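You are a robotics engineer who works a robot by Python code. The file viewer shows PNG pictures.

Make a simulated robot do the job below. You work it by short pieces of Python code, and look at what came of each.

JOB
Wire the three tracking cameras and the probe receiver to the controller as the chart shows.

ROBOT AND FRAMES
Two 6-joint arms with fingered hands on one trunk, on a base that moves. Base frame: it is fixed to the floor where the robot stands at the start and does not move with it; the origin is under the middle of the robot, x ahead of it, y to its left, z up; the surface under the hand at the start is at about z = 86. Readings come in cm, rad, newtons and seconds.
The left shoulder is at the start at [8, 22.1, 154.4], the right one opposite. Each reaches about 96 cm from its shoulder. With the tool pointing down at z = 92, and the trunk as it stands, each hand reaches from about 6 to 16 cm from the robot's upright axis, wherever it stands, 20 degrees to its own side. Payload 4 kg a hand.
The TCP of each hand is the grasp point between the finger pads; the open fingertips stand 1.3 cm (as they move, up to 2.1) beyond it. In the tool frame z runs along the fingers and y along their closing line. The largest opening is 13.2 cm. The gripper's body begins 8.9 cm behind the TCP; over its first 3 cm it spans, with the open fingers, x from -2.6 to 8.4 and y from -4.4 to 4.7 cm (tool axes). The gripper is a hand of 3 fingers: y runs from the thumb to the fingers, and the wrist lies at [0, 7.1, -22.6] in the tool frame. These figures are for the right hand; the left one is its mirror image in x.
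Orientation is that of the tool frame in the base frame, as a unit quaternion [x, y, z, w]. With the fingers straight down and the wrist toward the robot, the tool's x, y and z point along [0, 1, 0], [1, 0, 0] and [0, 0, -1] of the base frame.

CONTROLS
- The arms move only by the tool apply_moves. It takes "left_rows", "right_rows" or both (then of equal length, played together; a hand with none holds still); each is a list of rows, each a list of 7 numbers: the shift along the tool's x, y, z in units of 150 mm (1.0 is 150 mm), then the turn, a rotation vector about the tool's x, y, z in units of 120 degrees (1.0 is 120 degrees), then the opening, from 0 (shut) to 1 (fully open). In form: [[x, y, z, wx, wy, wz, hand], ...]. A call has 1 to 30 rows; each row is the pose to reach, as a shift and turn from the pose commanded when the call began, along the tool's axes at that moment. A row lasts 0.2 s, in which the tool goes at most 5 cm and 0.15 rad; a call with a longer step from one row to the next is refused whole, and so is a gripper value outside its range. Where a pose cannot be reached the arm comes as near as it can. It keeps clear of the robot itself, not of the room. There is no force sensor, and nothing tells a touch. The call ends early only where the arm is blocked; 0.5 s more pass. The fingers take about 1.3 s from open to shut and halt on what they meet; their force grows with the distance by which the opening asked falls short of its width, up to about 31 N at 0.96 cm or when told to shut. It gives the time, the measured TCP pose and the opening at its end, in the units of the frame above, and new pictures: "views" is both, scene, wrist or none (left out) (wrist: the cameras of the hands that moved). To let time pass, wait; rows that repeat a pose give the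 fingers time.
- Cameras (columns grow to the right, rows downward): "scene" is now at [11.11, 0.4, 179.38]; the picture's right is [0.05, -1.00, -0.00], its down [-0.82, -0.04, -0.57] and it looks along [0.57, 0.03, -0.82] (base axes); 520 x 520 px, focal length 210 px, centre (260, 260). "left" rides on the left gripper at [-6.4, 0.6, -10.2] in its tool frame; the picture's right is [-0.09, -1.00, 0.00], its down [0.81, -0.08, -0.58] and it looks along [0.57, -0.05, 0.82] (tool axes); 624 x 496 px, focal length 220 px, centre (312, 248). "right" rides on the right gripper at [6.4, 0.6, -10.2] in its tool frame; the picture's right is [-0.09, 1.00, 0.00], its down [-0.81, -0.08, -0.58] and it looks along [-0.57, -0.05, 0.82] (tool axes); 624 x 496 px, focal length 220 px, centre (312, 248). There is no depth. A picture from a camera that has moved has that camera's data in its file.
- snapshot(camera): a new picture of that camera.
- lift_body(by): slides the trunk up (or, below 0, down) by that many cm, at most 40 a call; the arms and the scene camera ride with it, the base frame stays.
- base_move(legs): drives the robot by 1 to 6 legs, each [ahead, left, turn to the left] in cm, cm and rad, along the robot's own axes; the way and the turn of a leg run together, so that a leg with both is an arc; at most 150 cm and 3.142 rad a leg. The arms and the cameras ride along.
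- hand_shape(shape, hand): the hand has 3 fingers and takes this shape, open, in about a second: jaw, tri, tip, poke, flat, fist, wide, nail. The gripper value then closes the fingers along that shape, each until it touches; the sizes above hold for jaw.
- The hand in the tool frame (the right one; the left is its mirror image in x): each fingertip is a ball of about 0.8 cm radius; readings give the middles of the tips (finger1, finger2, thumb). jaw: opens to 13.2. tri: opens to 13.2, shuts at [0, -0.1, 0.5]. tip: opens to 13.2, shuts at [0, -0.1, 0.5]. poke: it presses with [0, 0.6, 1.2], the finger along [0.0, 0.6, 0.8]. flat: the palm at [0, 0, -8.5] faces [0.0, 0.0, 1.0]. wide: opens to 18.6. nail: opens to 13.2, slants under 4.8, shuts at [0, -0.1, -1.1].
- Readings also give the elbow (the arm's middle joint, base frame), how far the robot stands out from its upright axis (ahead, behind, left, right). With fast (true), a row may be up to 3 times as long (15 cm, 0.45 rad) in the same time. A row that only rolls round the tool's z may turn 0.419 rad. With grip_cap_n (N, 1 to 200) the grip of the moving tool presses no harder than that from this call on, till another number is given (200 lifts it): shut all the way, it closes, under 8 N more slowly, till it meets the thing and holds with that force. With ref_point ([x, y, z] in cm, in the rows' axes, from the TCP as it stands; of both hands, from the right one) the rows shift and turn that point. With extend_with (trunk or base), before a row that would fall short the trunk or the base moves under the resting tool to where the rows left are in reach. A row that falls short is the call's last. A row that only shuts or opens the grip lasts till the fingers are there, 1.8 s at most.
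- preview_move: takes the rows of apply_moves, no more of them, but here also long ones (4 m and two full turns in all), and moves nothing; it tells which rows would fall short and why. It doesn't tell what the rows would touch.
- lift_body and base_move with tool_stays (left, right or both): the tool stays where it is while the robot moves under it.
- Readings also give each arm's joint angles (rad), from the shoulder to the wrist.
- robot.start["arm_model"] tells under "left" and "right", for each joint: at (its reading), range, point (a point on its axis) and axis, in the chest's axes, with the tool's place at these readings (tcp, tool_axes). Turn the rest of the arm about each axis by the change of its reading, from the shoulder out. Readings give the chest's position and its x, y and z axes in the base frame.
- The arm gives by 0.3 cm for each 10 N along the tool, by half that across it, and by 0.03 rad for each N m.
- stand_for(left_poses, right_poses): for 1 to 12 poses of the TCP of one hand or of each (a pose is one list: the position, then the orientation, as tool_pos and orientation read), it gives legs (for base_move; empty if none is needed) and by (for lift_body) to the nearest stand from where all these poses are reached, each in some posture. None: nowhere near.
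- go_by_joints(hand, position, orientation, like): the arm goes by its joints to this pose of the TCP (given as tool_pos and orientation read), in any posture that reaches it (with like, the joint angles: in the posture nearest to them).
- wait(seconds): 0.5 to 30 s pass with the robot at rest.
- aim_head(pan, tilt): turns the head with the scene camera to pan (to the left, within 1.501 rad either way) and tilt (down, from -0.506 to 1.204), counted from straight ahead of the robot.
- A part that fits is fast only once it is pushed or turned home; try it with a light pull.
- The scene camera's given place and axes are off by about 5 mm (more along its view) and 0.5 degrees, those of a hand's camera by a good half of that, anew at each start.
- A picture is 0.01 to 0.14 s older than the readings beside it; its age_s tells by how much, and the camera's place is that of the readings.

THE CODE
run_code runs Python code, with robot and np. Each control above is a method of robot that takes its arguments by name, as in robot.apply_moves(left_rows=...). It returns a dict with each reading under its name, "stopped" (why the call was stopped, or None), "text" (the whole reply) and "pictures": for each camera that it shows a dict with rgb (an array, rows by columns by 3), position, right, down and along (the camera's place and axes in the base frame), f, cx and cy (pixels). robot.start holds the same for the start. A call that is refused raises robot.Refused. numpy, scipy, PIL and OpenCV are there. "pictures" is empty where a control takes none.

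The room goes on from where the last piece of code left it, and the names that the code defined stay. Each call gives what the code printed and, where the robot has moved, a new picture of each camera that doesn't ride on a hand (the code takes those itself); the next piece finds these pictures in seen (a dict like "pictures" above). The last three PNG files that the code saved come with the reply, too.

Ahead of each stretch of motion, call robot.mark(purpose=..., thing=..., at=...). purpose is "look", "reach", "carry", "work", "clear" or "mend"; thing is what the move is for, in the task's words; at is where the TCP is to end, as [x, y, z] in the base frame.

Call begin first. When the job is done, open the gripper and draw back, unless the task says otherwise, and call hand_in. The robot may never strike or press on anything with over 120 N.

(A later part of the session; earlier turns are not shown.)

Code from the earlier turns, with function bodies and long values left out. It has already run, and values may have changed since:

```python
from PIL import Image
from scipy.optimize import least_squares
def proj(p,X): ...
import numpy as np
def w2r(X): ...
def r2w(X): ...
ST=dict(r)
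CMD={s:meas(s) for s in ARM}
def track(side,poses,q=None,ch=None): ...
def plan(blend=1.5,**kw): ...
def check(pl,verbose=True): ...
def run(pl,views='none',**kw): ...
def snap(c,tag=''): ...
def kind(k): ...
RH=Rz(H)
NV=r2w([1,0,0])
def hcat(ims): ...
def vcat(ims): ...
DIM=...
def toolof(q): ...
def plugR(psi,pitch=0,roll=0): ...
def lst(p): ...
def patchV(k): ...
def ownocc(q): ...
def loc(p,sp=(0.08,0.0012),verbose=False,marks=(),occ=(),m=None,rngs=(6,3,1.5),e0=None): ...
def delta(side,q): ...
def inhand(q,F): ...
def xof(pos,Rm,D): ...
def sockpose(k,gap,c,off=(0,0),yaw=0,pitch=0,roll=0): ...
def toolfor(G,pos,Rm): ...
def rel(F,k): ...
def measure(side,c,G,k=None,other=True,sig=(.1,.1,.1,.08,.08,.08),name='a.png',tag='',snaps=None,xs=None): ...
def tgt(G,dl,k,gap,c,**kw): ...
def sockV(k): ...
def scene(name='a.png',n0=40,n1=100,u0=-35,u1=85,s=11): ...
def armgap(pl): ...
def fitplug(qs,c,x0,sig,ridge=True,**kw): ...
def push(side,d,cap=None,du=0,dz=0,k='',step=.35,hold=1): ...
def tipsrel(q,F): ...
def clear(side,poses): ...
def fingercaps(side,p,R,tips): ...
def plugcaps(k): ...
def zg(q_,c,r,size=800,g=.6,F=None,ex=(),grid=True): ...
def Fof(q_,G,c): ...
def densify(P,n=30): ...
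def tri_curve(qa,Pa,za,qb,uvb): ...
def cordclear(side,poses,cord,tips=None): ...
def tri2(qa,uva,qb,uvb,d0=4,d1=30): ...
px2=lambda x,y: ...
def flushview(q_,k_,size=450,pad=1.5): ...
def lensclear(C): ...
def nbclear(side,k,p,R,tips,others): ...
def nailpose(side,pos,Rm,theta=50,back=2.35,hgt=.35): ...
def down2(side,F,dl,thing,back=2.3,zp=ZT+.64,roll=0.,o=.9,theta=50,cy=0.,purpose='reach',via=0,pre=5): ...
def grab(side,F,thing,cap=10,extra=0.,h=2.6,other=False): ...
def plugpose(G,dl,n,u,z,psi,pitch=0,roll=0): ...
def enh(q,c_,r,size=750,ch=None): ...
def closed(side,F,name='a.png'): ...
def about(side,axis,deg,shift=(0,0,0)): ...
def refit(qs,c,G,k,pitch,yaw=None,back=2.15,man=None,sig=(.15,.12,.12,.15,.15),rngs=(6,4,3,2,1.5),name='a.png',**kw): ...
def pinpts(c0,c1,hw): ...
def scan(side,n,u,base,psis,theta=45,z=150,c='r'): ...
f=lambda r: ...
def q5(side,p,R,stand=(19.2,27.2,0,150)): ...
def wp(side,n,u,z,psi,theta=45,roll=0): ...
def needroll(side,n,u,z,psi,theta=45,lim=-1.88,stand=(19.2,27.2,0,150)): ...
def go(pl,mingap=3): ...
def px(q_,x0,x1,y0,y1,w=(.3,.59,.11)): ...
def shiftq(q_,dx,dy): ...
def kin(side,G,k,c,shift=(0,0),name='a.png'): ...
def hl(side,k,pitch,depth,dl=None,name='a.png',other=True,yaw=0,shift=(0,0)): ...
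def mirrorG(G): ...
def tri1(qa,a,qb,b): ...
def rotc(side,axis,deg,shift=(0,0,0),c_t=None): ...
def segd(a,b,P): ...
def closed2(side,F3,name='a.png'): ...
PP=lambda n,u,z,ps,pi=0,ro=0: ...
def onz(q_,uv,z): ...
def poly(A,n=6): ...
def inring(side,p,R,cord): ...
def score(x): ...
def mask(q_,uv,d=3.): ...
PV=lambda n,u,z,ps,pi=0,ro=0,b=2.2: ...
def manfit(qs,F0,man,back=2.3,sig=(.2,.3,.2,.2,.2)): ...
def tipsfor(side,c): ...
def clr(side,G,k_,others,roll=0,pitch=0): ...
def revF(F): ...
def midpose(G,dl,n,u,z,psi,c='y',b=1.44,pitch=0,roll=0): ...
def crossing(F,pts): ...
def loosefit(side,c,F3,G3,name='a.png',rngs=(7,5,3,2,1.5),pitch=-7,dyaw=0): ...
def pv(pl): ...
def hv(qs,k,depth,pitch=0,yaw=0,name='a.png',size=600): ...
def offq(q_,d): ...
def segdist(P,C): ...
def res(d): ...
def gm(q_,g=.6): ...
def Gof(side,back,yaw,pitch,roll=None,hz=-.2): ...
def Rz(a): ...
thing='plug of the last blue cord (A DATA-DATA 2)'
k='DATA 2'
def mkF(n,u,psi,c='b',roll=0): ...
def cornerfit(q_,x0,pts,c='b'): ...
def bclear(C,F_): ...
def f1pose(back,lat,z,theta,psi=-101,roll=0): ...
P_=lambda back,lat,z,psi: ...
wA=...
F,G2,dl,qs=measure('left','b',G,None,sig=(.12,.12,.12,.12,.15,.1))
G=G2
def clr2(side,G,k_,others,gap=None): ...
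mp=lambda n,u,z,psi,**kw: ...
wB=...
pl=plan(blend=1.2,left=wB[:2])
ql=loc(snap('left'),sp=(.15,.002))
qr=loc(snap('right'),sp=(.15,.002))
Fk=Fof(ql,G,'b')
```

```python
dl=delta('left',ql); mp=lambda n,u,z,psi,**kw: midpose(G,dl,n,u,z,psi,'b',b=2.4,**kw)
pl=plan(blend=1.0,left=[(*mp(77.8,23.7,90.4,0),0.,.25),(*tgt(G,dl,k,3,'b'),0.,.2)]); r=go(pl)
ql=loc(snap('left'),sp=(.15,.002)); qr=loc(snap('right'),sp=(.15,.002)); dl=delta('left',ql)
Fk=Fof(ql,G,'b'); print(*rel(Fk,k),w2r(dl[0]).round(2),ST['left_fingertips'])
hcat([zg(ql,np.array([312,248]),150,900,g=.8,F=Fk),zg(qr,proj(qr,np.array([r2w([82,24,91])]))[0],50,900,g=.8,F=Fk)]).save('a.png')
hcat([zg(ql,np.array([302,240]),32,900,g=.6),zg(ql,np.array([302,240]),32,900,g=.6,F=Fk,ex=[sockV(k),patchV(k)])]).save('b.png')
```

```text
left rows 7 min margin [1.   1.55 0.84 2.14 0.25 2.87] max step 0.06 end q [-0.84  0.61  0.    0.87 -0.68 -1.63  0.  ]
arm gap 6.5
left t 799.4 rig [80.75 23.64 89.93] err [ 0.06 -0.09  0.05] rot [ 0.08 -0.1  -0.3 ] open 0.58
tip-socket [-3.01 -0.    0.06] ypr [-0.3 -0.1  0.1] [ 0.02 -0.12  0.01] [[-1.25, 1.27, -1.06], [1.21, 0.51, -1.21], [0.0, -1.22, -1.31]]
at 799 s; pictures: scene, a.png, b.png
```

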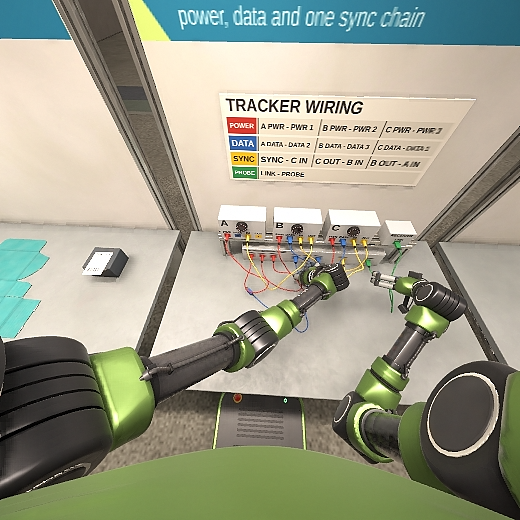

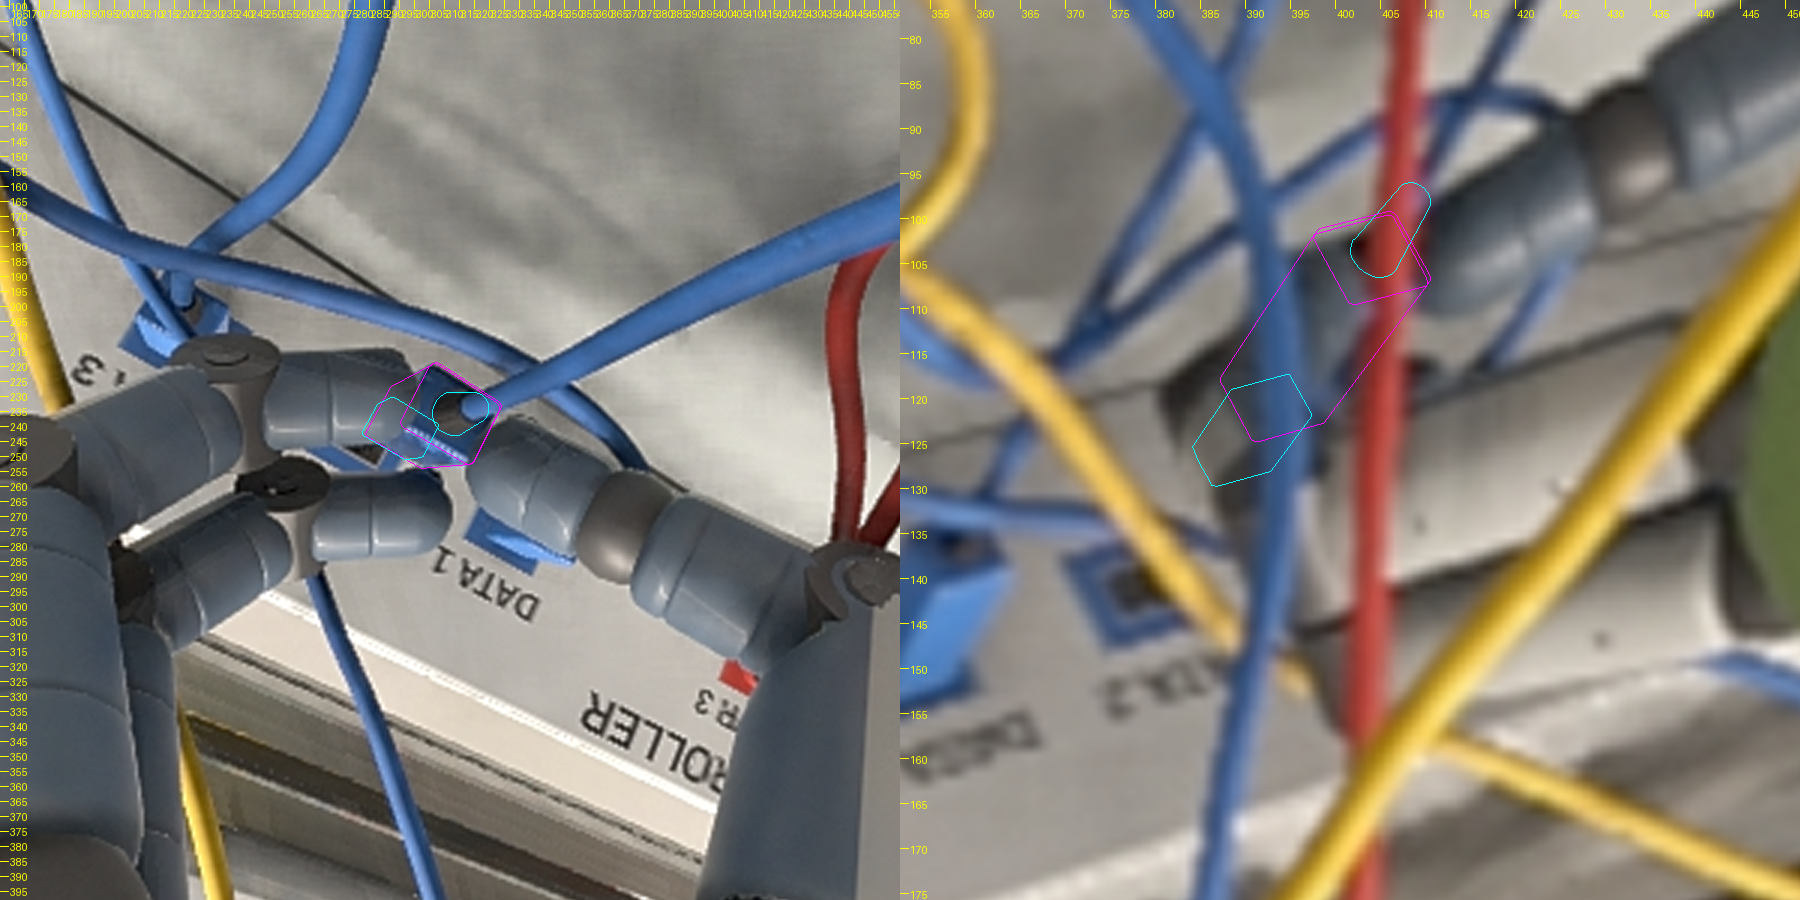

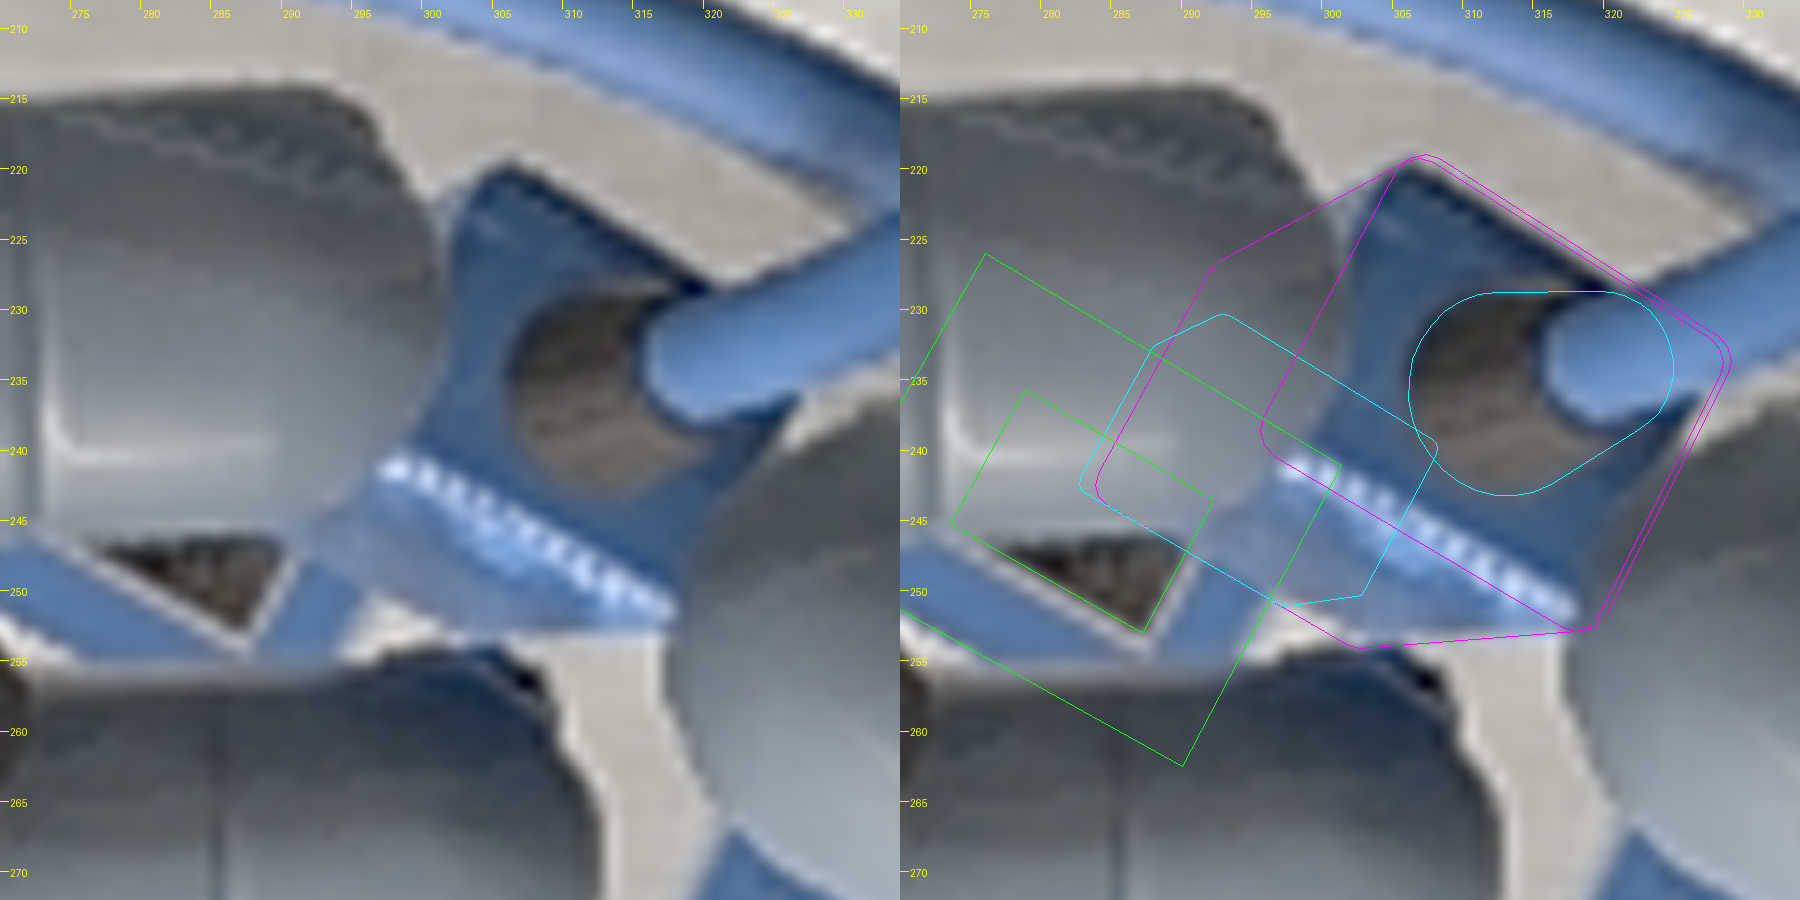

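```python
Lc=[(168,98),(175,120),(185,147),(203,185),(220,210),(242,248),(265,290),(280,330),(295,375),(303,398)]
Xc=tri2(qr,[(352,131),(362,132),(372,133.3),(380,135),(387,137),(441,149.5),(450,153)],ql,Lc,d0=15,d1=50); print(Xc.round(2))
p_,R_=toolof(ql); C=fingercaps('left',p_,R_,np.array(ST['left_fingertips'])); Cr=np.c_[C[:,:3]@RH,C[:,3:]]
for i in (0,6,13,20,21,27,34,41,42,48,55): print(i,Cr[i].round(2))
hcat([zg(ql,np.array([250,260]),70,900,g=.7),Image.fromarray(qr['rgb']).crop((280,20,560,260)).resize((1050,900),Image.LANCZOS)]).save('a.png')
```

```text
[[82.32 16.75 89.52  0.3 ]
 [82.07 17.86 90.21  0.1 ]
 [81.94 19.04 90.87  0.3 ]
 [81.89 19.99 91.46  0.16]
 [81.89 20.83 92.03  0.66]
 [80.7  26.39 96.62  0.19]
 [80.69 27.42 97.5   4.04]]
0 [79.75 21.89 90.13  0.86  0.  ]
6 [79.74 20.14 91.47  1.05  0.  ]
13 [77.81 18.98 94.22  1.25  0.  ]
20 [74.26 21.   96.15  1.2   0.  ]
21 [80.94 23.74 91.49  0.86  1.  ]
27 [80.92 21.99 92.82  1.05  1.  ]
34 [79.   20.82 95.57  1.25  1.  ]
41 [75.77 22.17 97.7   1.2   1.  ]
42 [79.7  24.73 90.03  0.86  2.  ]
48 [78.18 26.3  90.32  0.9   2.  ]
55 [75.8  28.38 91.08  1.25  2.  ]
at 799 s; pictures: a.png
```

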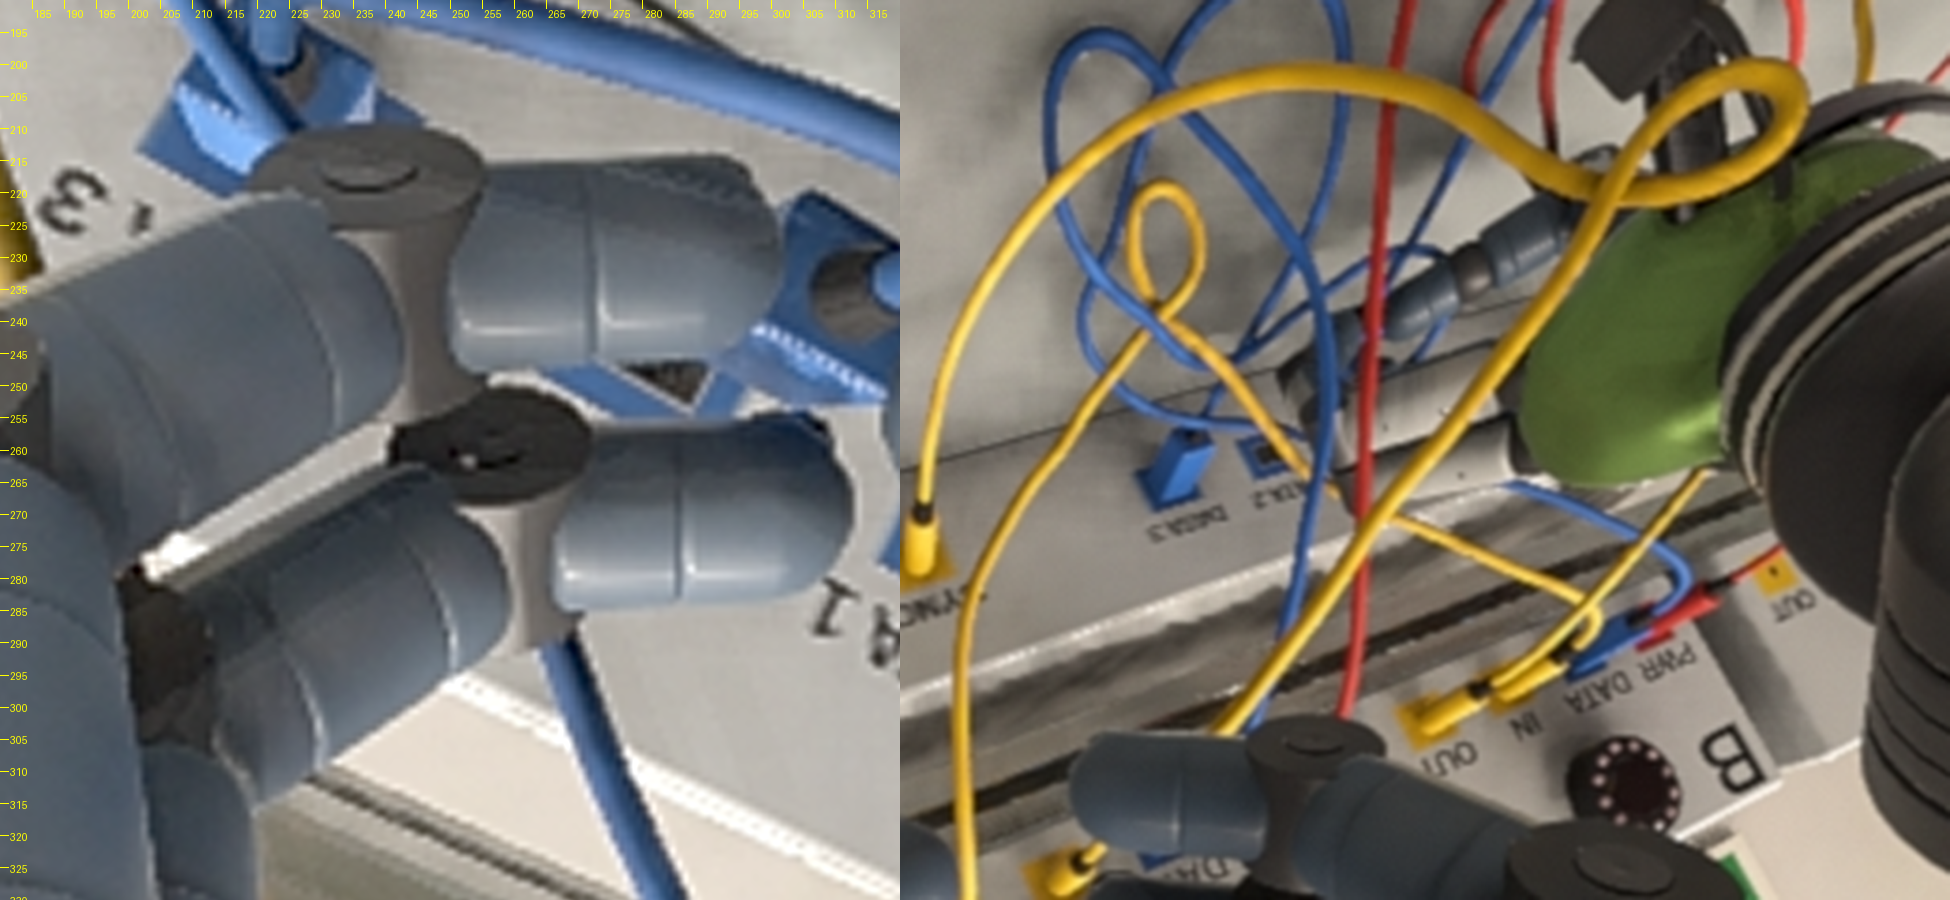

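```python
pe,Re=tgt(G,dl,k,.5,'b'); run(plan(left=[(pe,Re,0.,.2)]))
def lookL(depth=None,name='a.png'):
    ql=loc(snap('left'),sp=(.15,.002)); qr=loc(snap('right'),sp=(.15,.002)); d_=delta('left',ql)
    Fk=Fof(ql,G,'b'); print(*rel(Fk,k),'true-cmd',w2r(d_[0]).round(2),'lag',w2r(d_[0]-dl[0]).round(2),ST['left_fingertips'])
    if depth is not None:
        pos,Rm=sockpose(k,-depth,'b'); Fk=dict(pos=pos,R=Rm,D=DIM['b'],c='b'); print('tips rel',tipsrel(ql,Fk).round(2).tolist())
    vcat([hcat([zg(ql,np.array([304,240]),32,800,g=.6),zg(ql,np.array([304,240]),32,800,g=.6,F=Fk,ex=[sockV(k),patchV(k)])]),hcat([zg(ql,np.array([300,248]),140,800,g=.8),zg(qr,proj(qr,np.array([r2w([84,23,91.5])]))[0],45,800,g=.8,F=Fk)])]).save(name); return ql,qr,d_
ql,qr,dl=lookL()
```

```text
left t 800.9 rig [82.96 23.55 89.91] err [-0.23 -0.16  0.09] rot [ 0.14  0.02 -0.02] open 0.58
tip-socket [-0.62 -0.04  0.  ] ypr [ 0.2 -0.1  0. ] true-cmd [-0.1  -0.17  0.02] lag [-0.12 -0.05  0.  ] [[-1.25, 1.27, -1.06], [1.21, 0.51, -1.21], [0.0, -1.22, -1.31]]
at 801 s; pictures: scene, a.png
```

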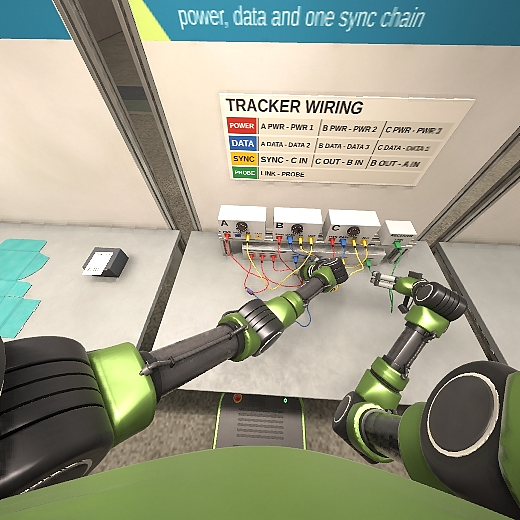

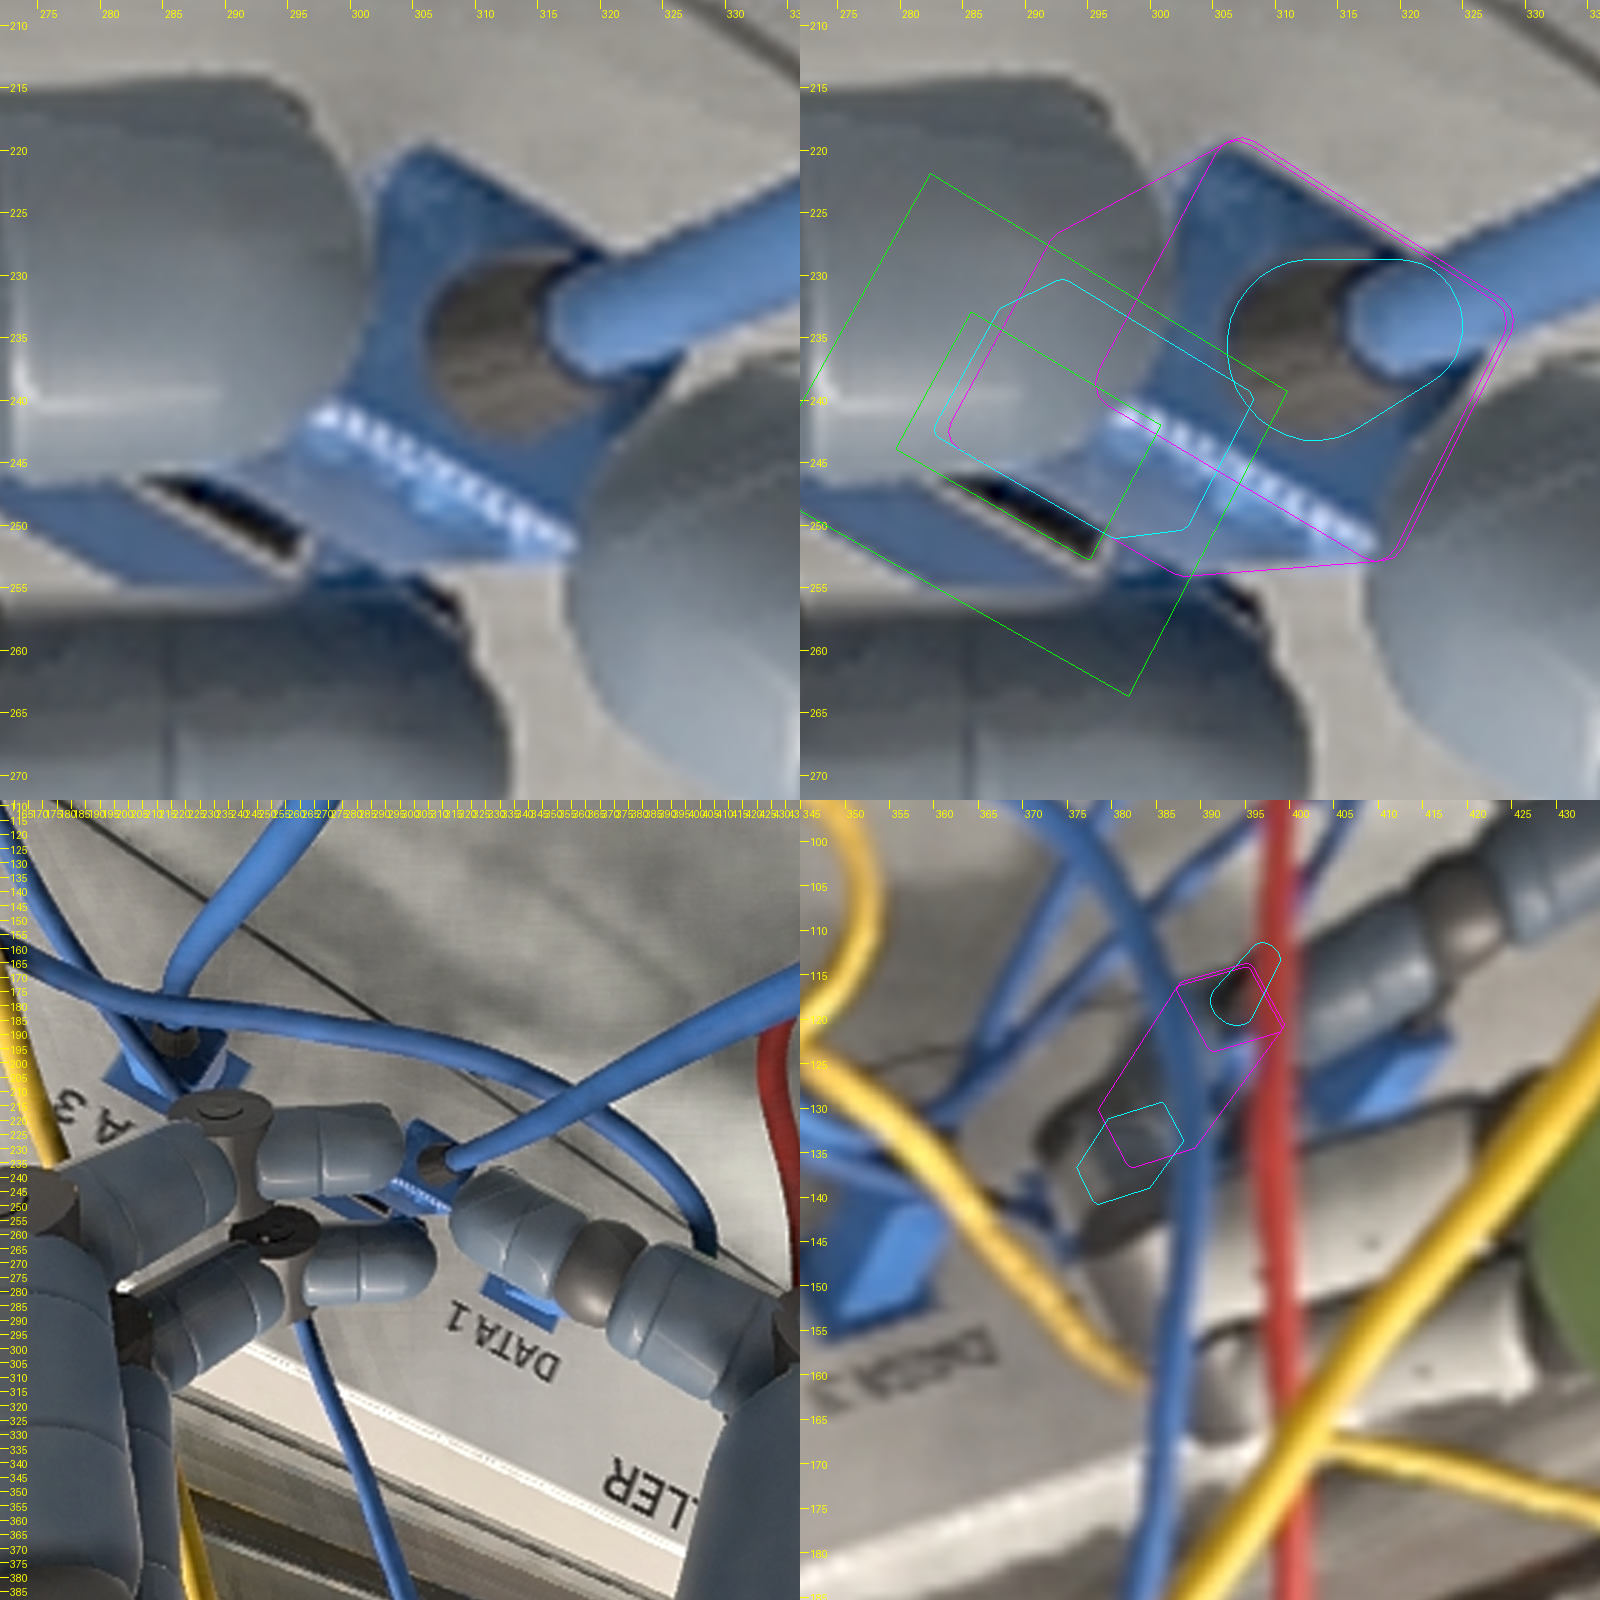

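```python
r=push('left',1.2,cap=12,du=.05,k=k,step=.25)
ql,qr,d_=lookL(.5)
```

```text
left t 802.3 rig [84.14 23.7  89.81] err [-0.25 -0.06 -0.01] rot [ 0.28 -0.04  0.04] open 0.38
tip-socket [ 0.36  0.01 -0.02] ypr [0.1 0.1 0.5] true-cmd [-0.32 -0.17 -0.  ] lag [-0.22  0.   -0.02] [[-1.15, 1.48, -1.0], [1.19, 0.16, -1.37], [-0.1, -0.98, -1.41]]
tips rel [[-2.33, -1.49, 0.39], [-1.56, 0.8, 1.62], [-2.64, 1.23, 0.31]]
at 802 s; pictures: scene, a.png
```

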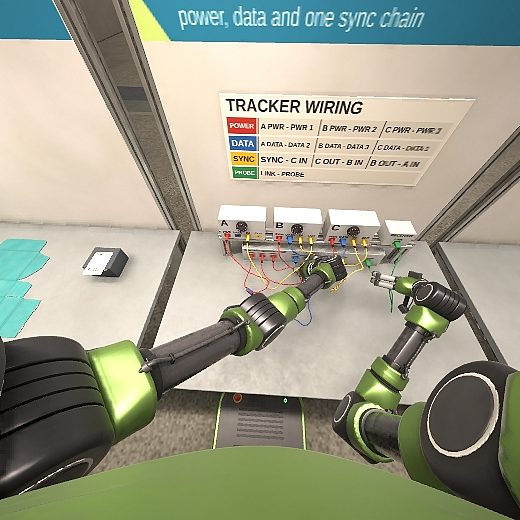

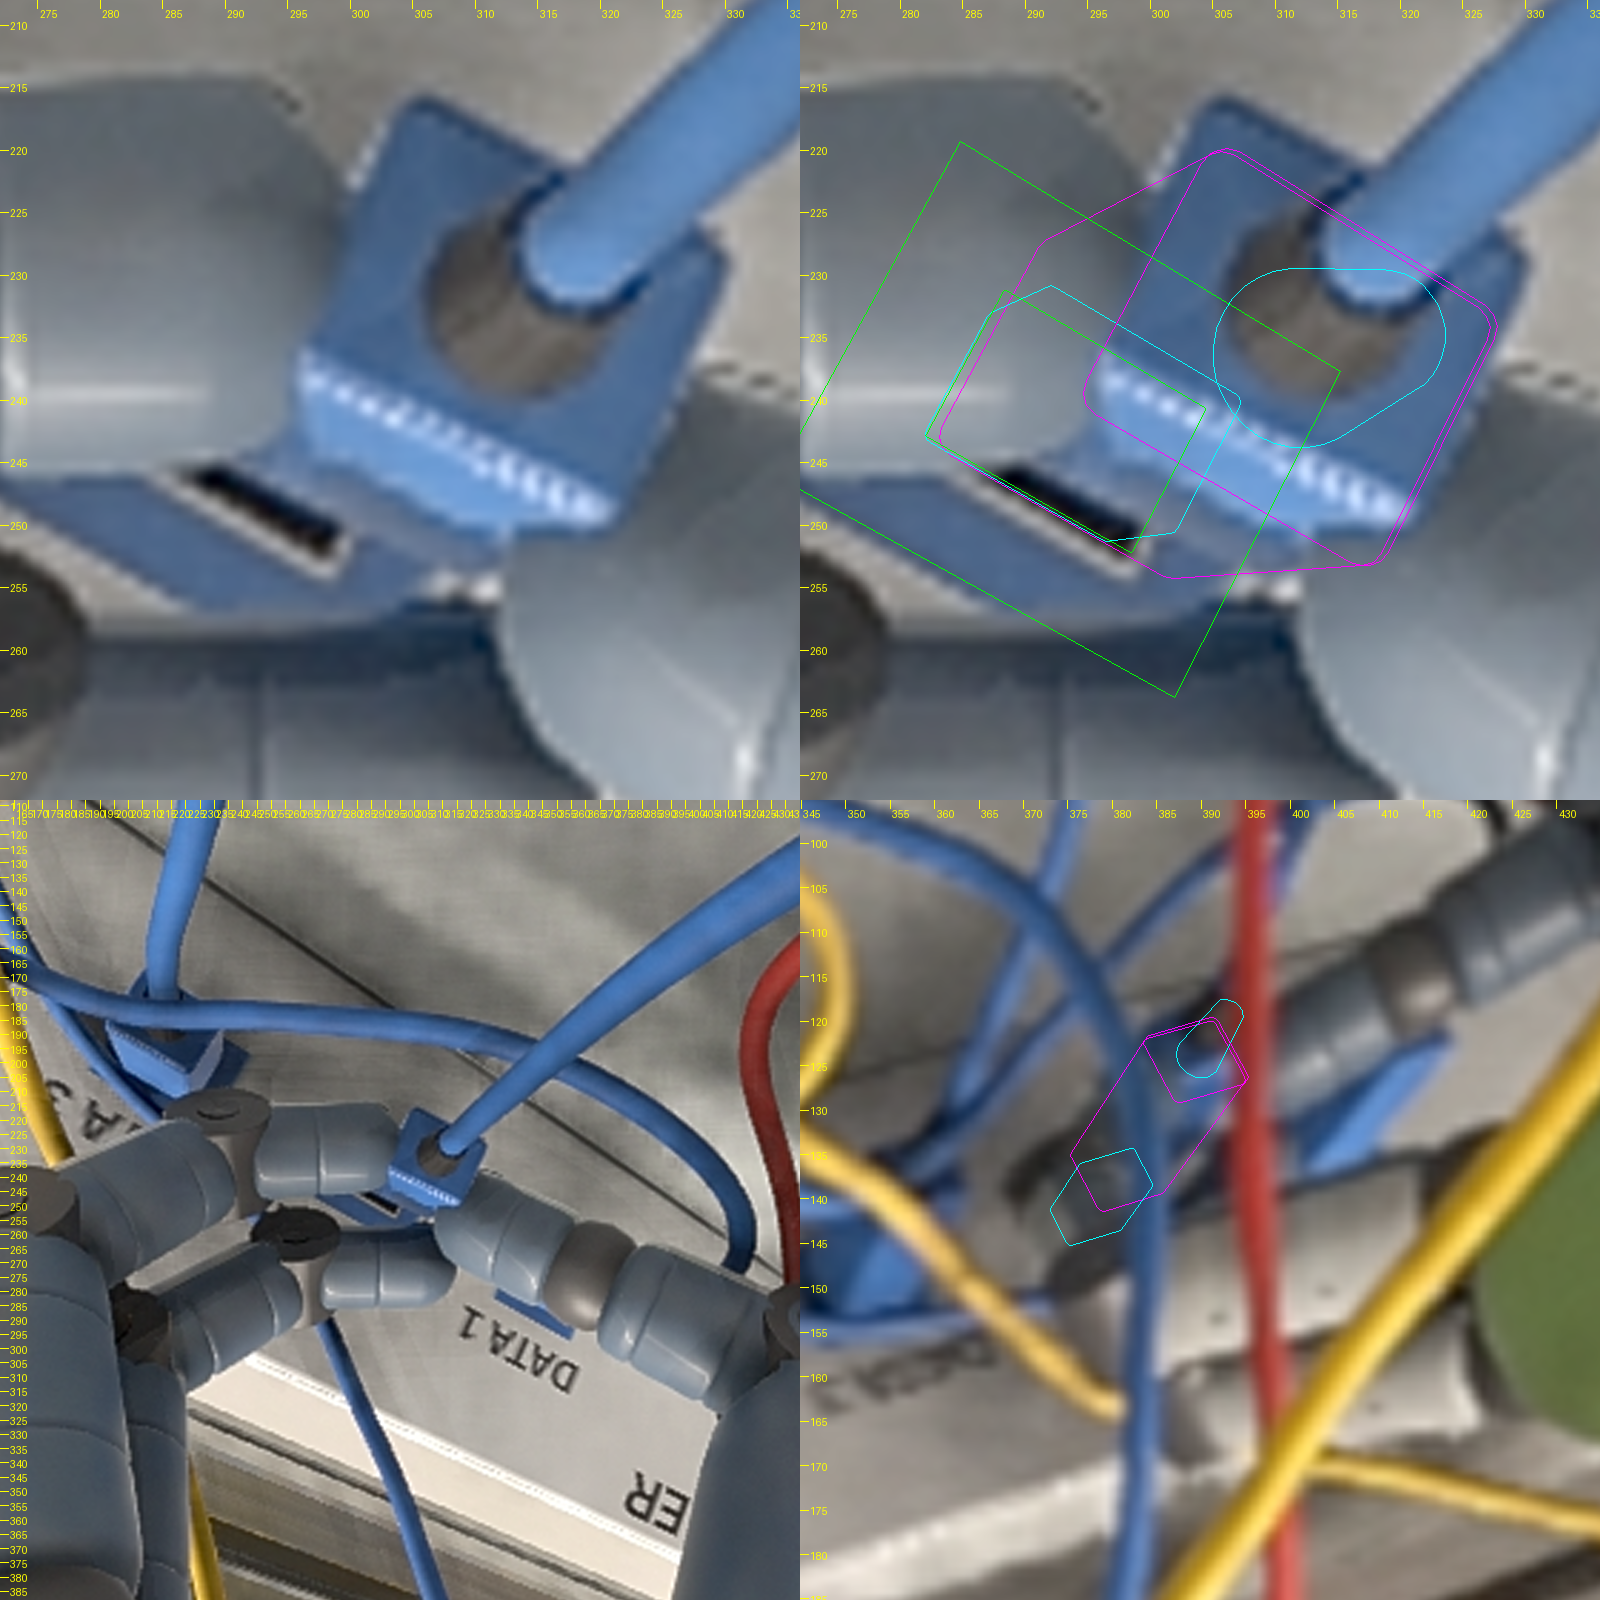

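```python
zg(ql,np.array([308,238]),26,1200,g=.6).save('b.png')
def boxfit(q_,F0,pts,lines=(),sig=(.4,.3,.3,.2,.2,.2)):
    D=DIM['b']; cn=lambda a,s,t,e=.03:[-D['L']+e if a=='r' else -e,(D['w']/2-e)*s,(D['h']/2-e)*t]
    def un(x): Rm=plugR(*x[3:6]); return r2w(x[:3])+Rm[:,0]*D['L']/2,Rm
    x0=np.array(F0['x'][:6],float); sg=np.array(sig)
    def res(y):
        pos,Rm=un(x0+y*sg); r=[(proj(q_,np.array([cn(*c_)])@Rm.T+pos)[0]-uv)/.4 for c_,uv in pts]
        for (c1,c2),P2 in lines:
            a,b=proj(q_,np.array([cn(*c1,e=.015),cn(*c2,e=.015)])@Rm.T+pos); n_=np.array([-(b-a)[1],(b-a)[0]]); r.append((np.array(P2)-a)@n_/np.linalg.norm(n_)/.3)
        return np.concatenate(r+[y])
    so=least_squares(res,np.zeros(6)); pos,Rm=un(x0+so.x*sg); print(so.fun.round(1)); return dict(pos=pos,R=Rm,D=D,c='b',x=xof(pos,Rm,D),E=[np.zeros((0,2))])
Fk=Fof(ql,G,'b')
Fn=boxfit(ql,Fk,[(('r',-1,-1),(305.8,215.4)),(('r',1,-1),(330.3,229)),(('r',1,1),(320.5,250)),(('r',-1,1),(295.6,237.6))],[((('f',-1,1),('f',1,1)),[(290,244.8),(299,249.3)])])
print(*rel(Fn,k)); print(tipsrel(ql,Fn).round(2).tolist())
hcat([zg(ql,np.array([304,240]),32,900,g=.6,F=Fn,ex=[sockV(k),patchV(k)]),zg(qr,proj(qr,np.array([r2w([84,23,90])]))[0],25,900,g=.6,F=Fn)]).save('a.png')
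```

```text
[ 0.   0.6 -0.5 -0.1  0.5  0.4 -0.  -0.8  0.   0.1 -1.3 -0.4 -0.1  0.2 -0.1 -0.3]
tip-socket [-0.16 -0.01 -0.08] ypr [ 2.6 -0.9 -2.7]
[[-1.74, -1.36, 0.36], [-0.88, 0.83, 1.71], [-1.92, 1.37, 0.4]]
at 802 s; pictures: b.png, a.png
```

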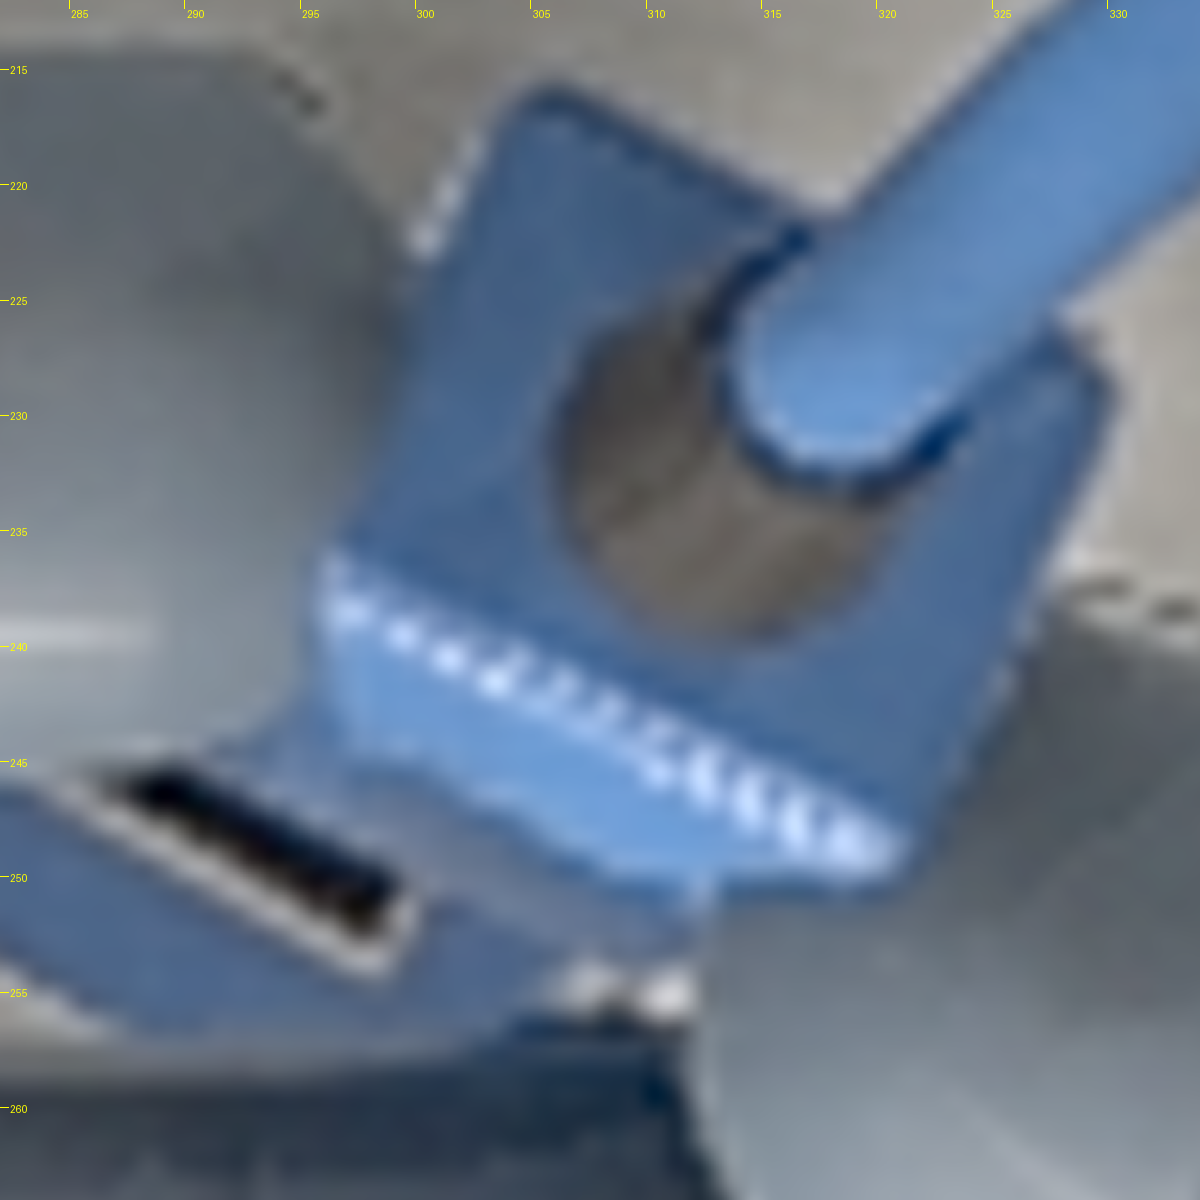

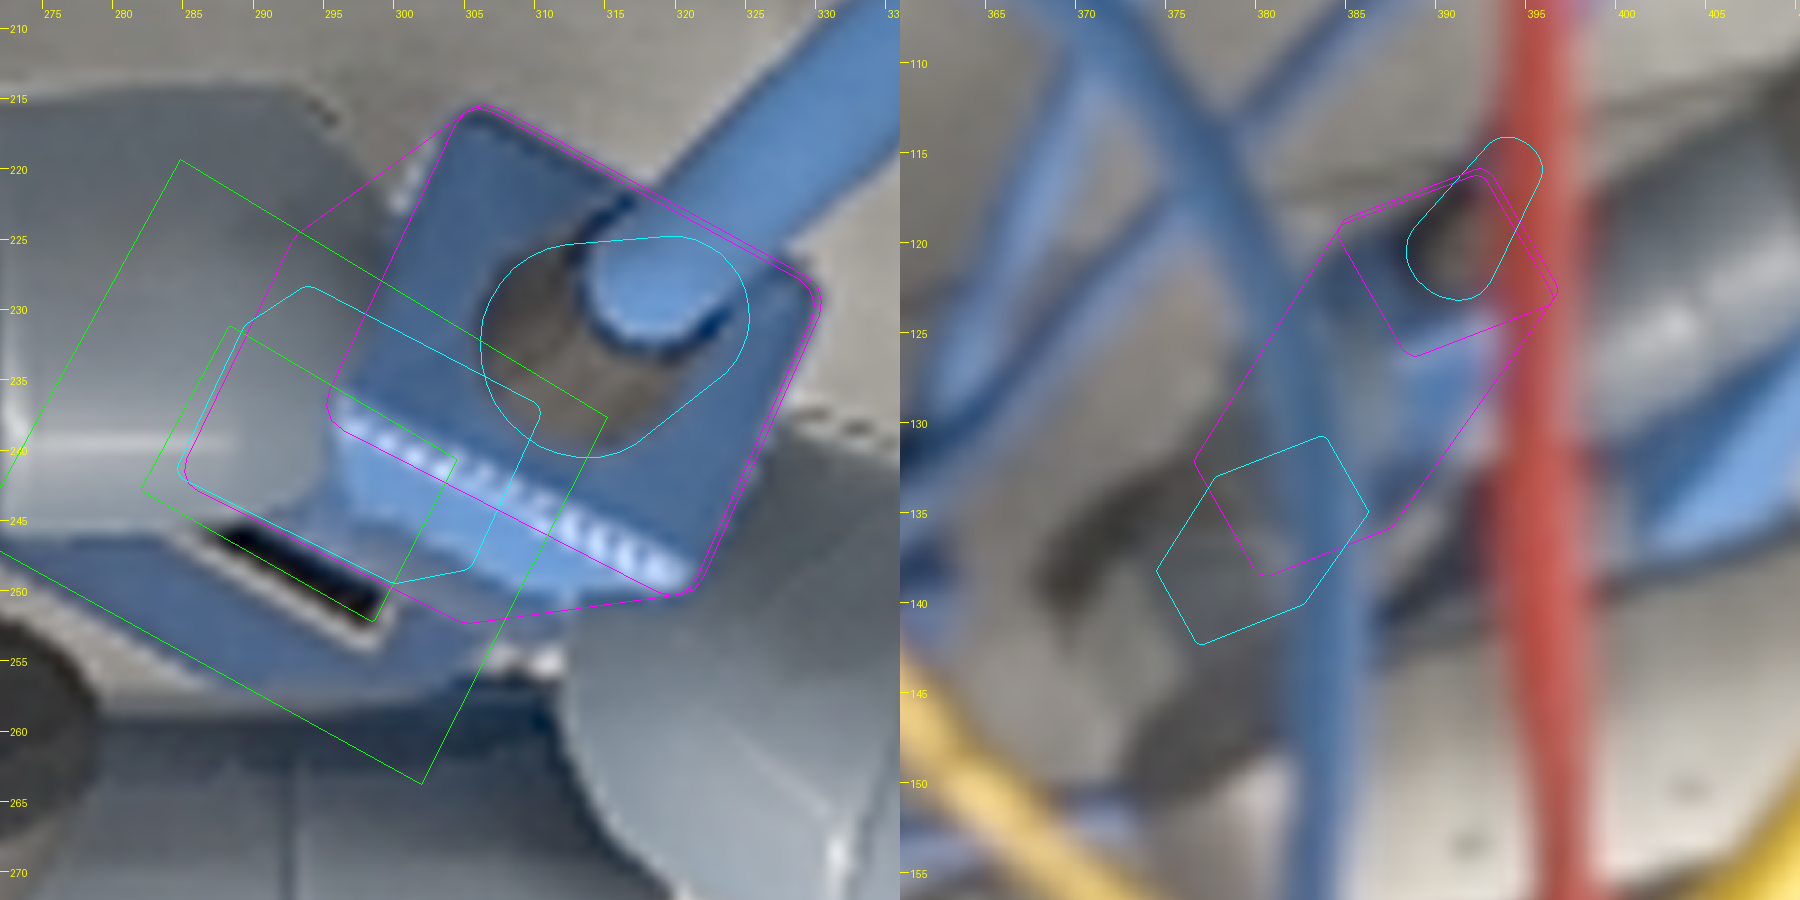

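```python
p0,R0=CMD['left']; robot.mark(purpose='mend',thing='plug at DATA 2: back off and line up',at=lst(p0-NV*.6))
run({'left':[(p0-NV*.3,R0,0.),(p0-NV*.62,R0,0.),(p0-NV*.62,R0,0.)]})
Gn=inhand(ql,Fn); ql=loc(snap('left'),sp=(.15,.002),verbose=True); qr=loc(snap('right'),sp=(.15,.002)); dl=delta('left',ql)
Fk=Fof(ql,Gn,'b'); print(*rel(Fk,k),w2r(dl[0]).round(2),ST['left_fingertips'])
hcat([zg(ql,np.array([308,238]),26,900,g=.6),zg(ql,np.array([308,238]),26,900,g=.6,F=Fk,ex=[sockV(k),patchV(k)])]).save('a.png')
```

```text
left t 804.2 rig [83.78 23.63 89.86] err [ 0.   -0.13  0.04] rot [ 0.25  0.14 -0.1 ] open 0.31
loc left 677 6 pts 88 e [ 0.17 -0.11 -0.03] [0.06 0.23 0.02] sd [0.005 0.009 0.013] bias 0.21 rms 0.08
tip-socket [-0.44  0.09 -0.02] ypr [ 2.6 -1.  -3.2] [ 0.03 -0.07  0.06] [[-1.24, 1.34, -0.97], [1.24, 0.39, -1.21], [-0.05, -1.05, -1.3]]
at 804 s; pictures: scene, a.png
```

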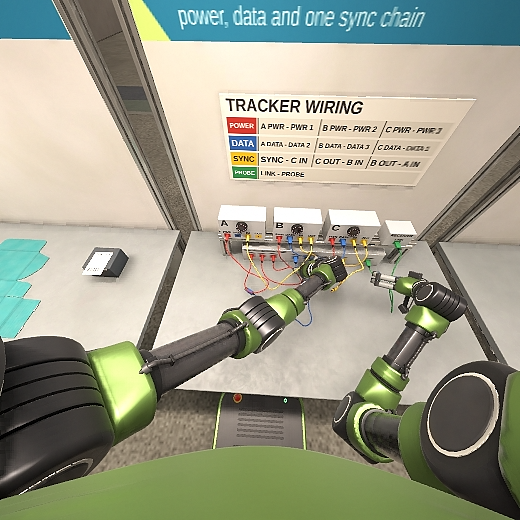

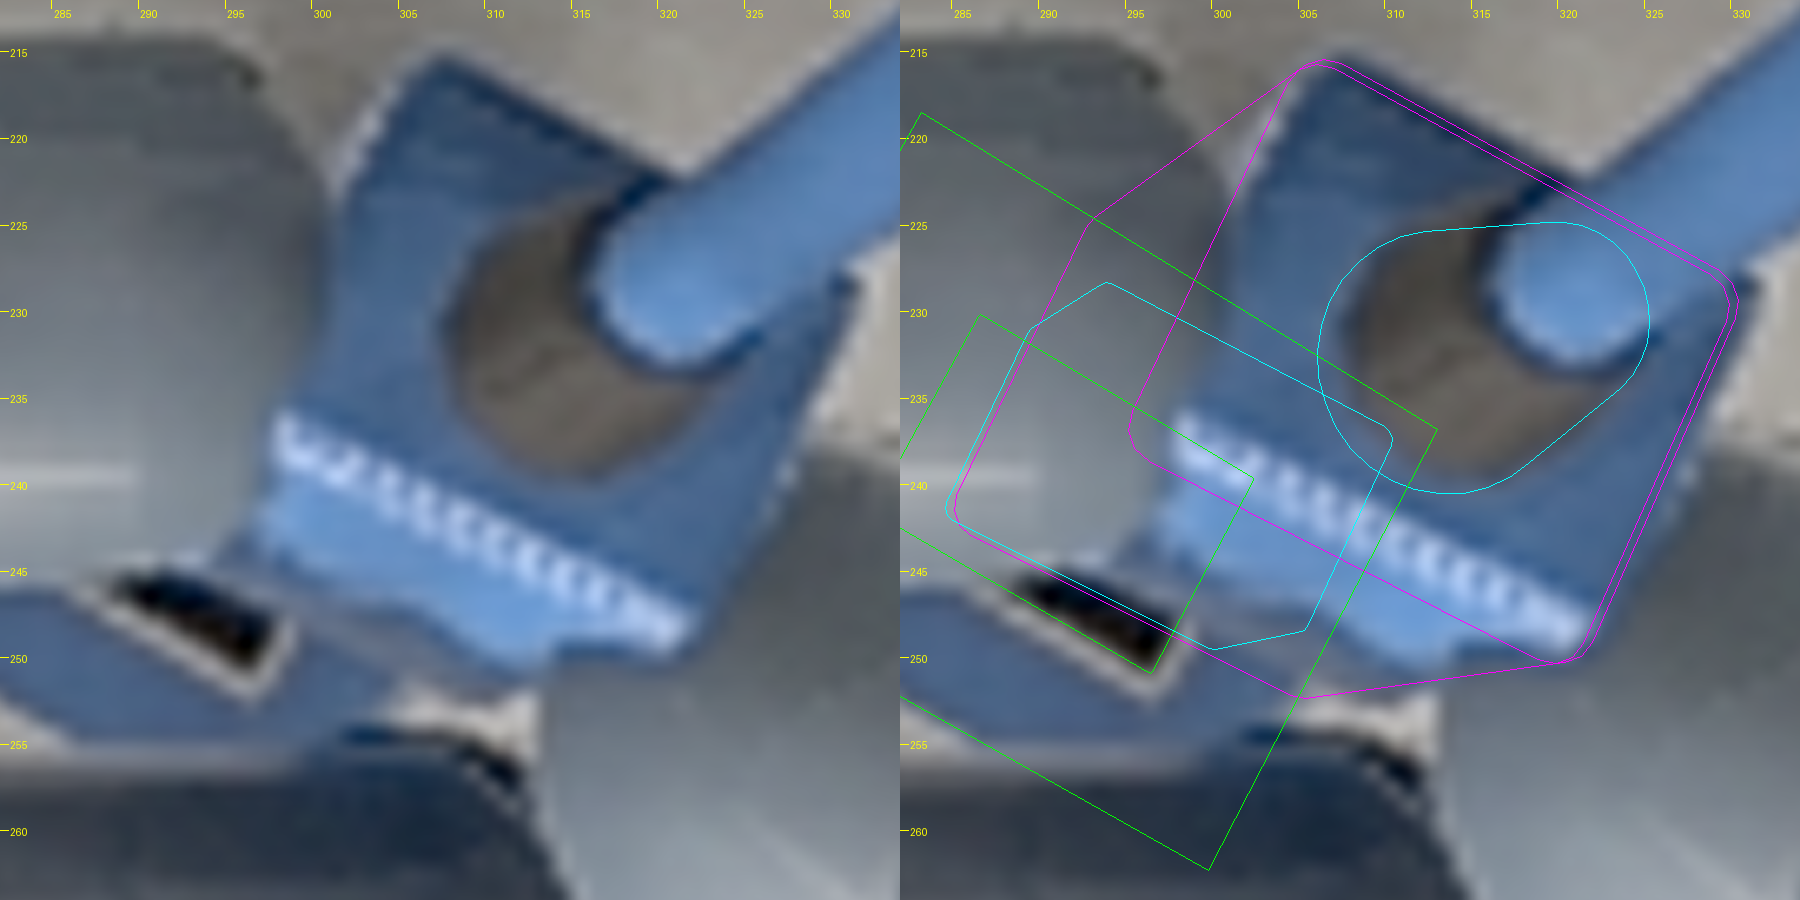

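```python
Fn=boxfit(ql,Fk,[(('r',-1,-1),(307.3,215.2)),(('r',1,-1),(331.8,228.5)),(('r',1,1),(321.6,249.6)),(('r',-1,1),(297.2,237.2)),(('f',1,1),(309.5,252.1))],[((('f',-1,1),('f',1,1)),[(293,244.6),(298,247),(305,250.6)])])
print(*rel(Fn,k)); print(tipsrel(ql,Fn).round(2).tolist())
Fa_=fitplug([ql],'b',Fn['x'],(.2,.1,.1,.08,.08,.08),occ=[ownocc(ql)],sb=.1,rngs=(2,1.5)); print(*rel(Fa_,k))
hcat([zg(ql,np.array([308,238]),26,900,g=.6,F=Fn,ex=[sockV(k)]),zg(ql,np.array([308,238]),26,900,g=.6,F=Fa_,ex=[sockV(k)])]).save('a.png')
hcat([zg(qr,proj(qr,np.array([r2w([84,23,90])]))[0],25,900,g=.6,F=Fn),zg(qr,proj(qr,np.array([r2w([84,23,90])]))[0],25,900,g=.6)]).save('b.png')
```

```text
[-0.3  0.7 -0.2  0.1  1.3  0.2 -0.7 -0.8 -0.5  0.5  0.3  0.   0.3  0.1  0.5 -0.3  0.3 -0.1  0. ]
tip-socket [-0.41  0.37 -0.16] ypr [ 5.8 -2.1 -2.8]
[[-1.94, -1.38, 0.31], [-0.73, 0.46, 1.81], [-1.81, 1.34, 0.41]]
b mid [83.24 23.33 89.63] ypr [ 7.2 -4.7 -2.8] sd [0.11 0.04 0.03] [1.  0.5 0.6] n [50] rms 0.14 bias [-0.09  0.  ] bw 0.74
tip-socket [-0.56  0.44 -0.33] ypr [ 7.2 -4.7 -2.8]
at 804 s; pictures: a.png, b.png
```

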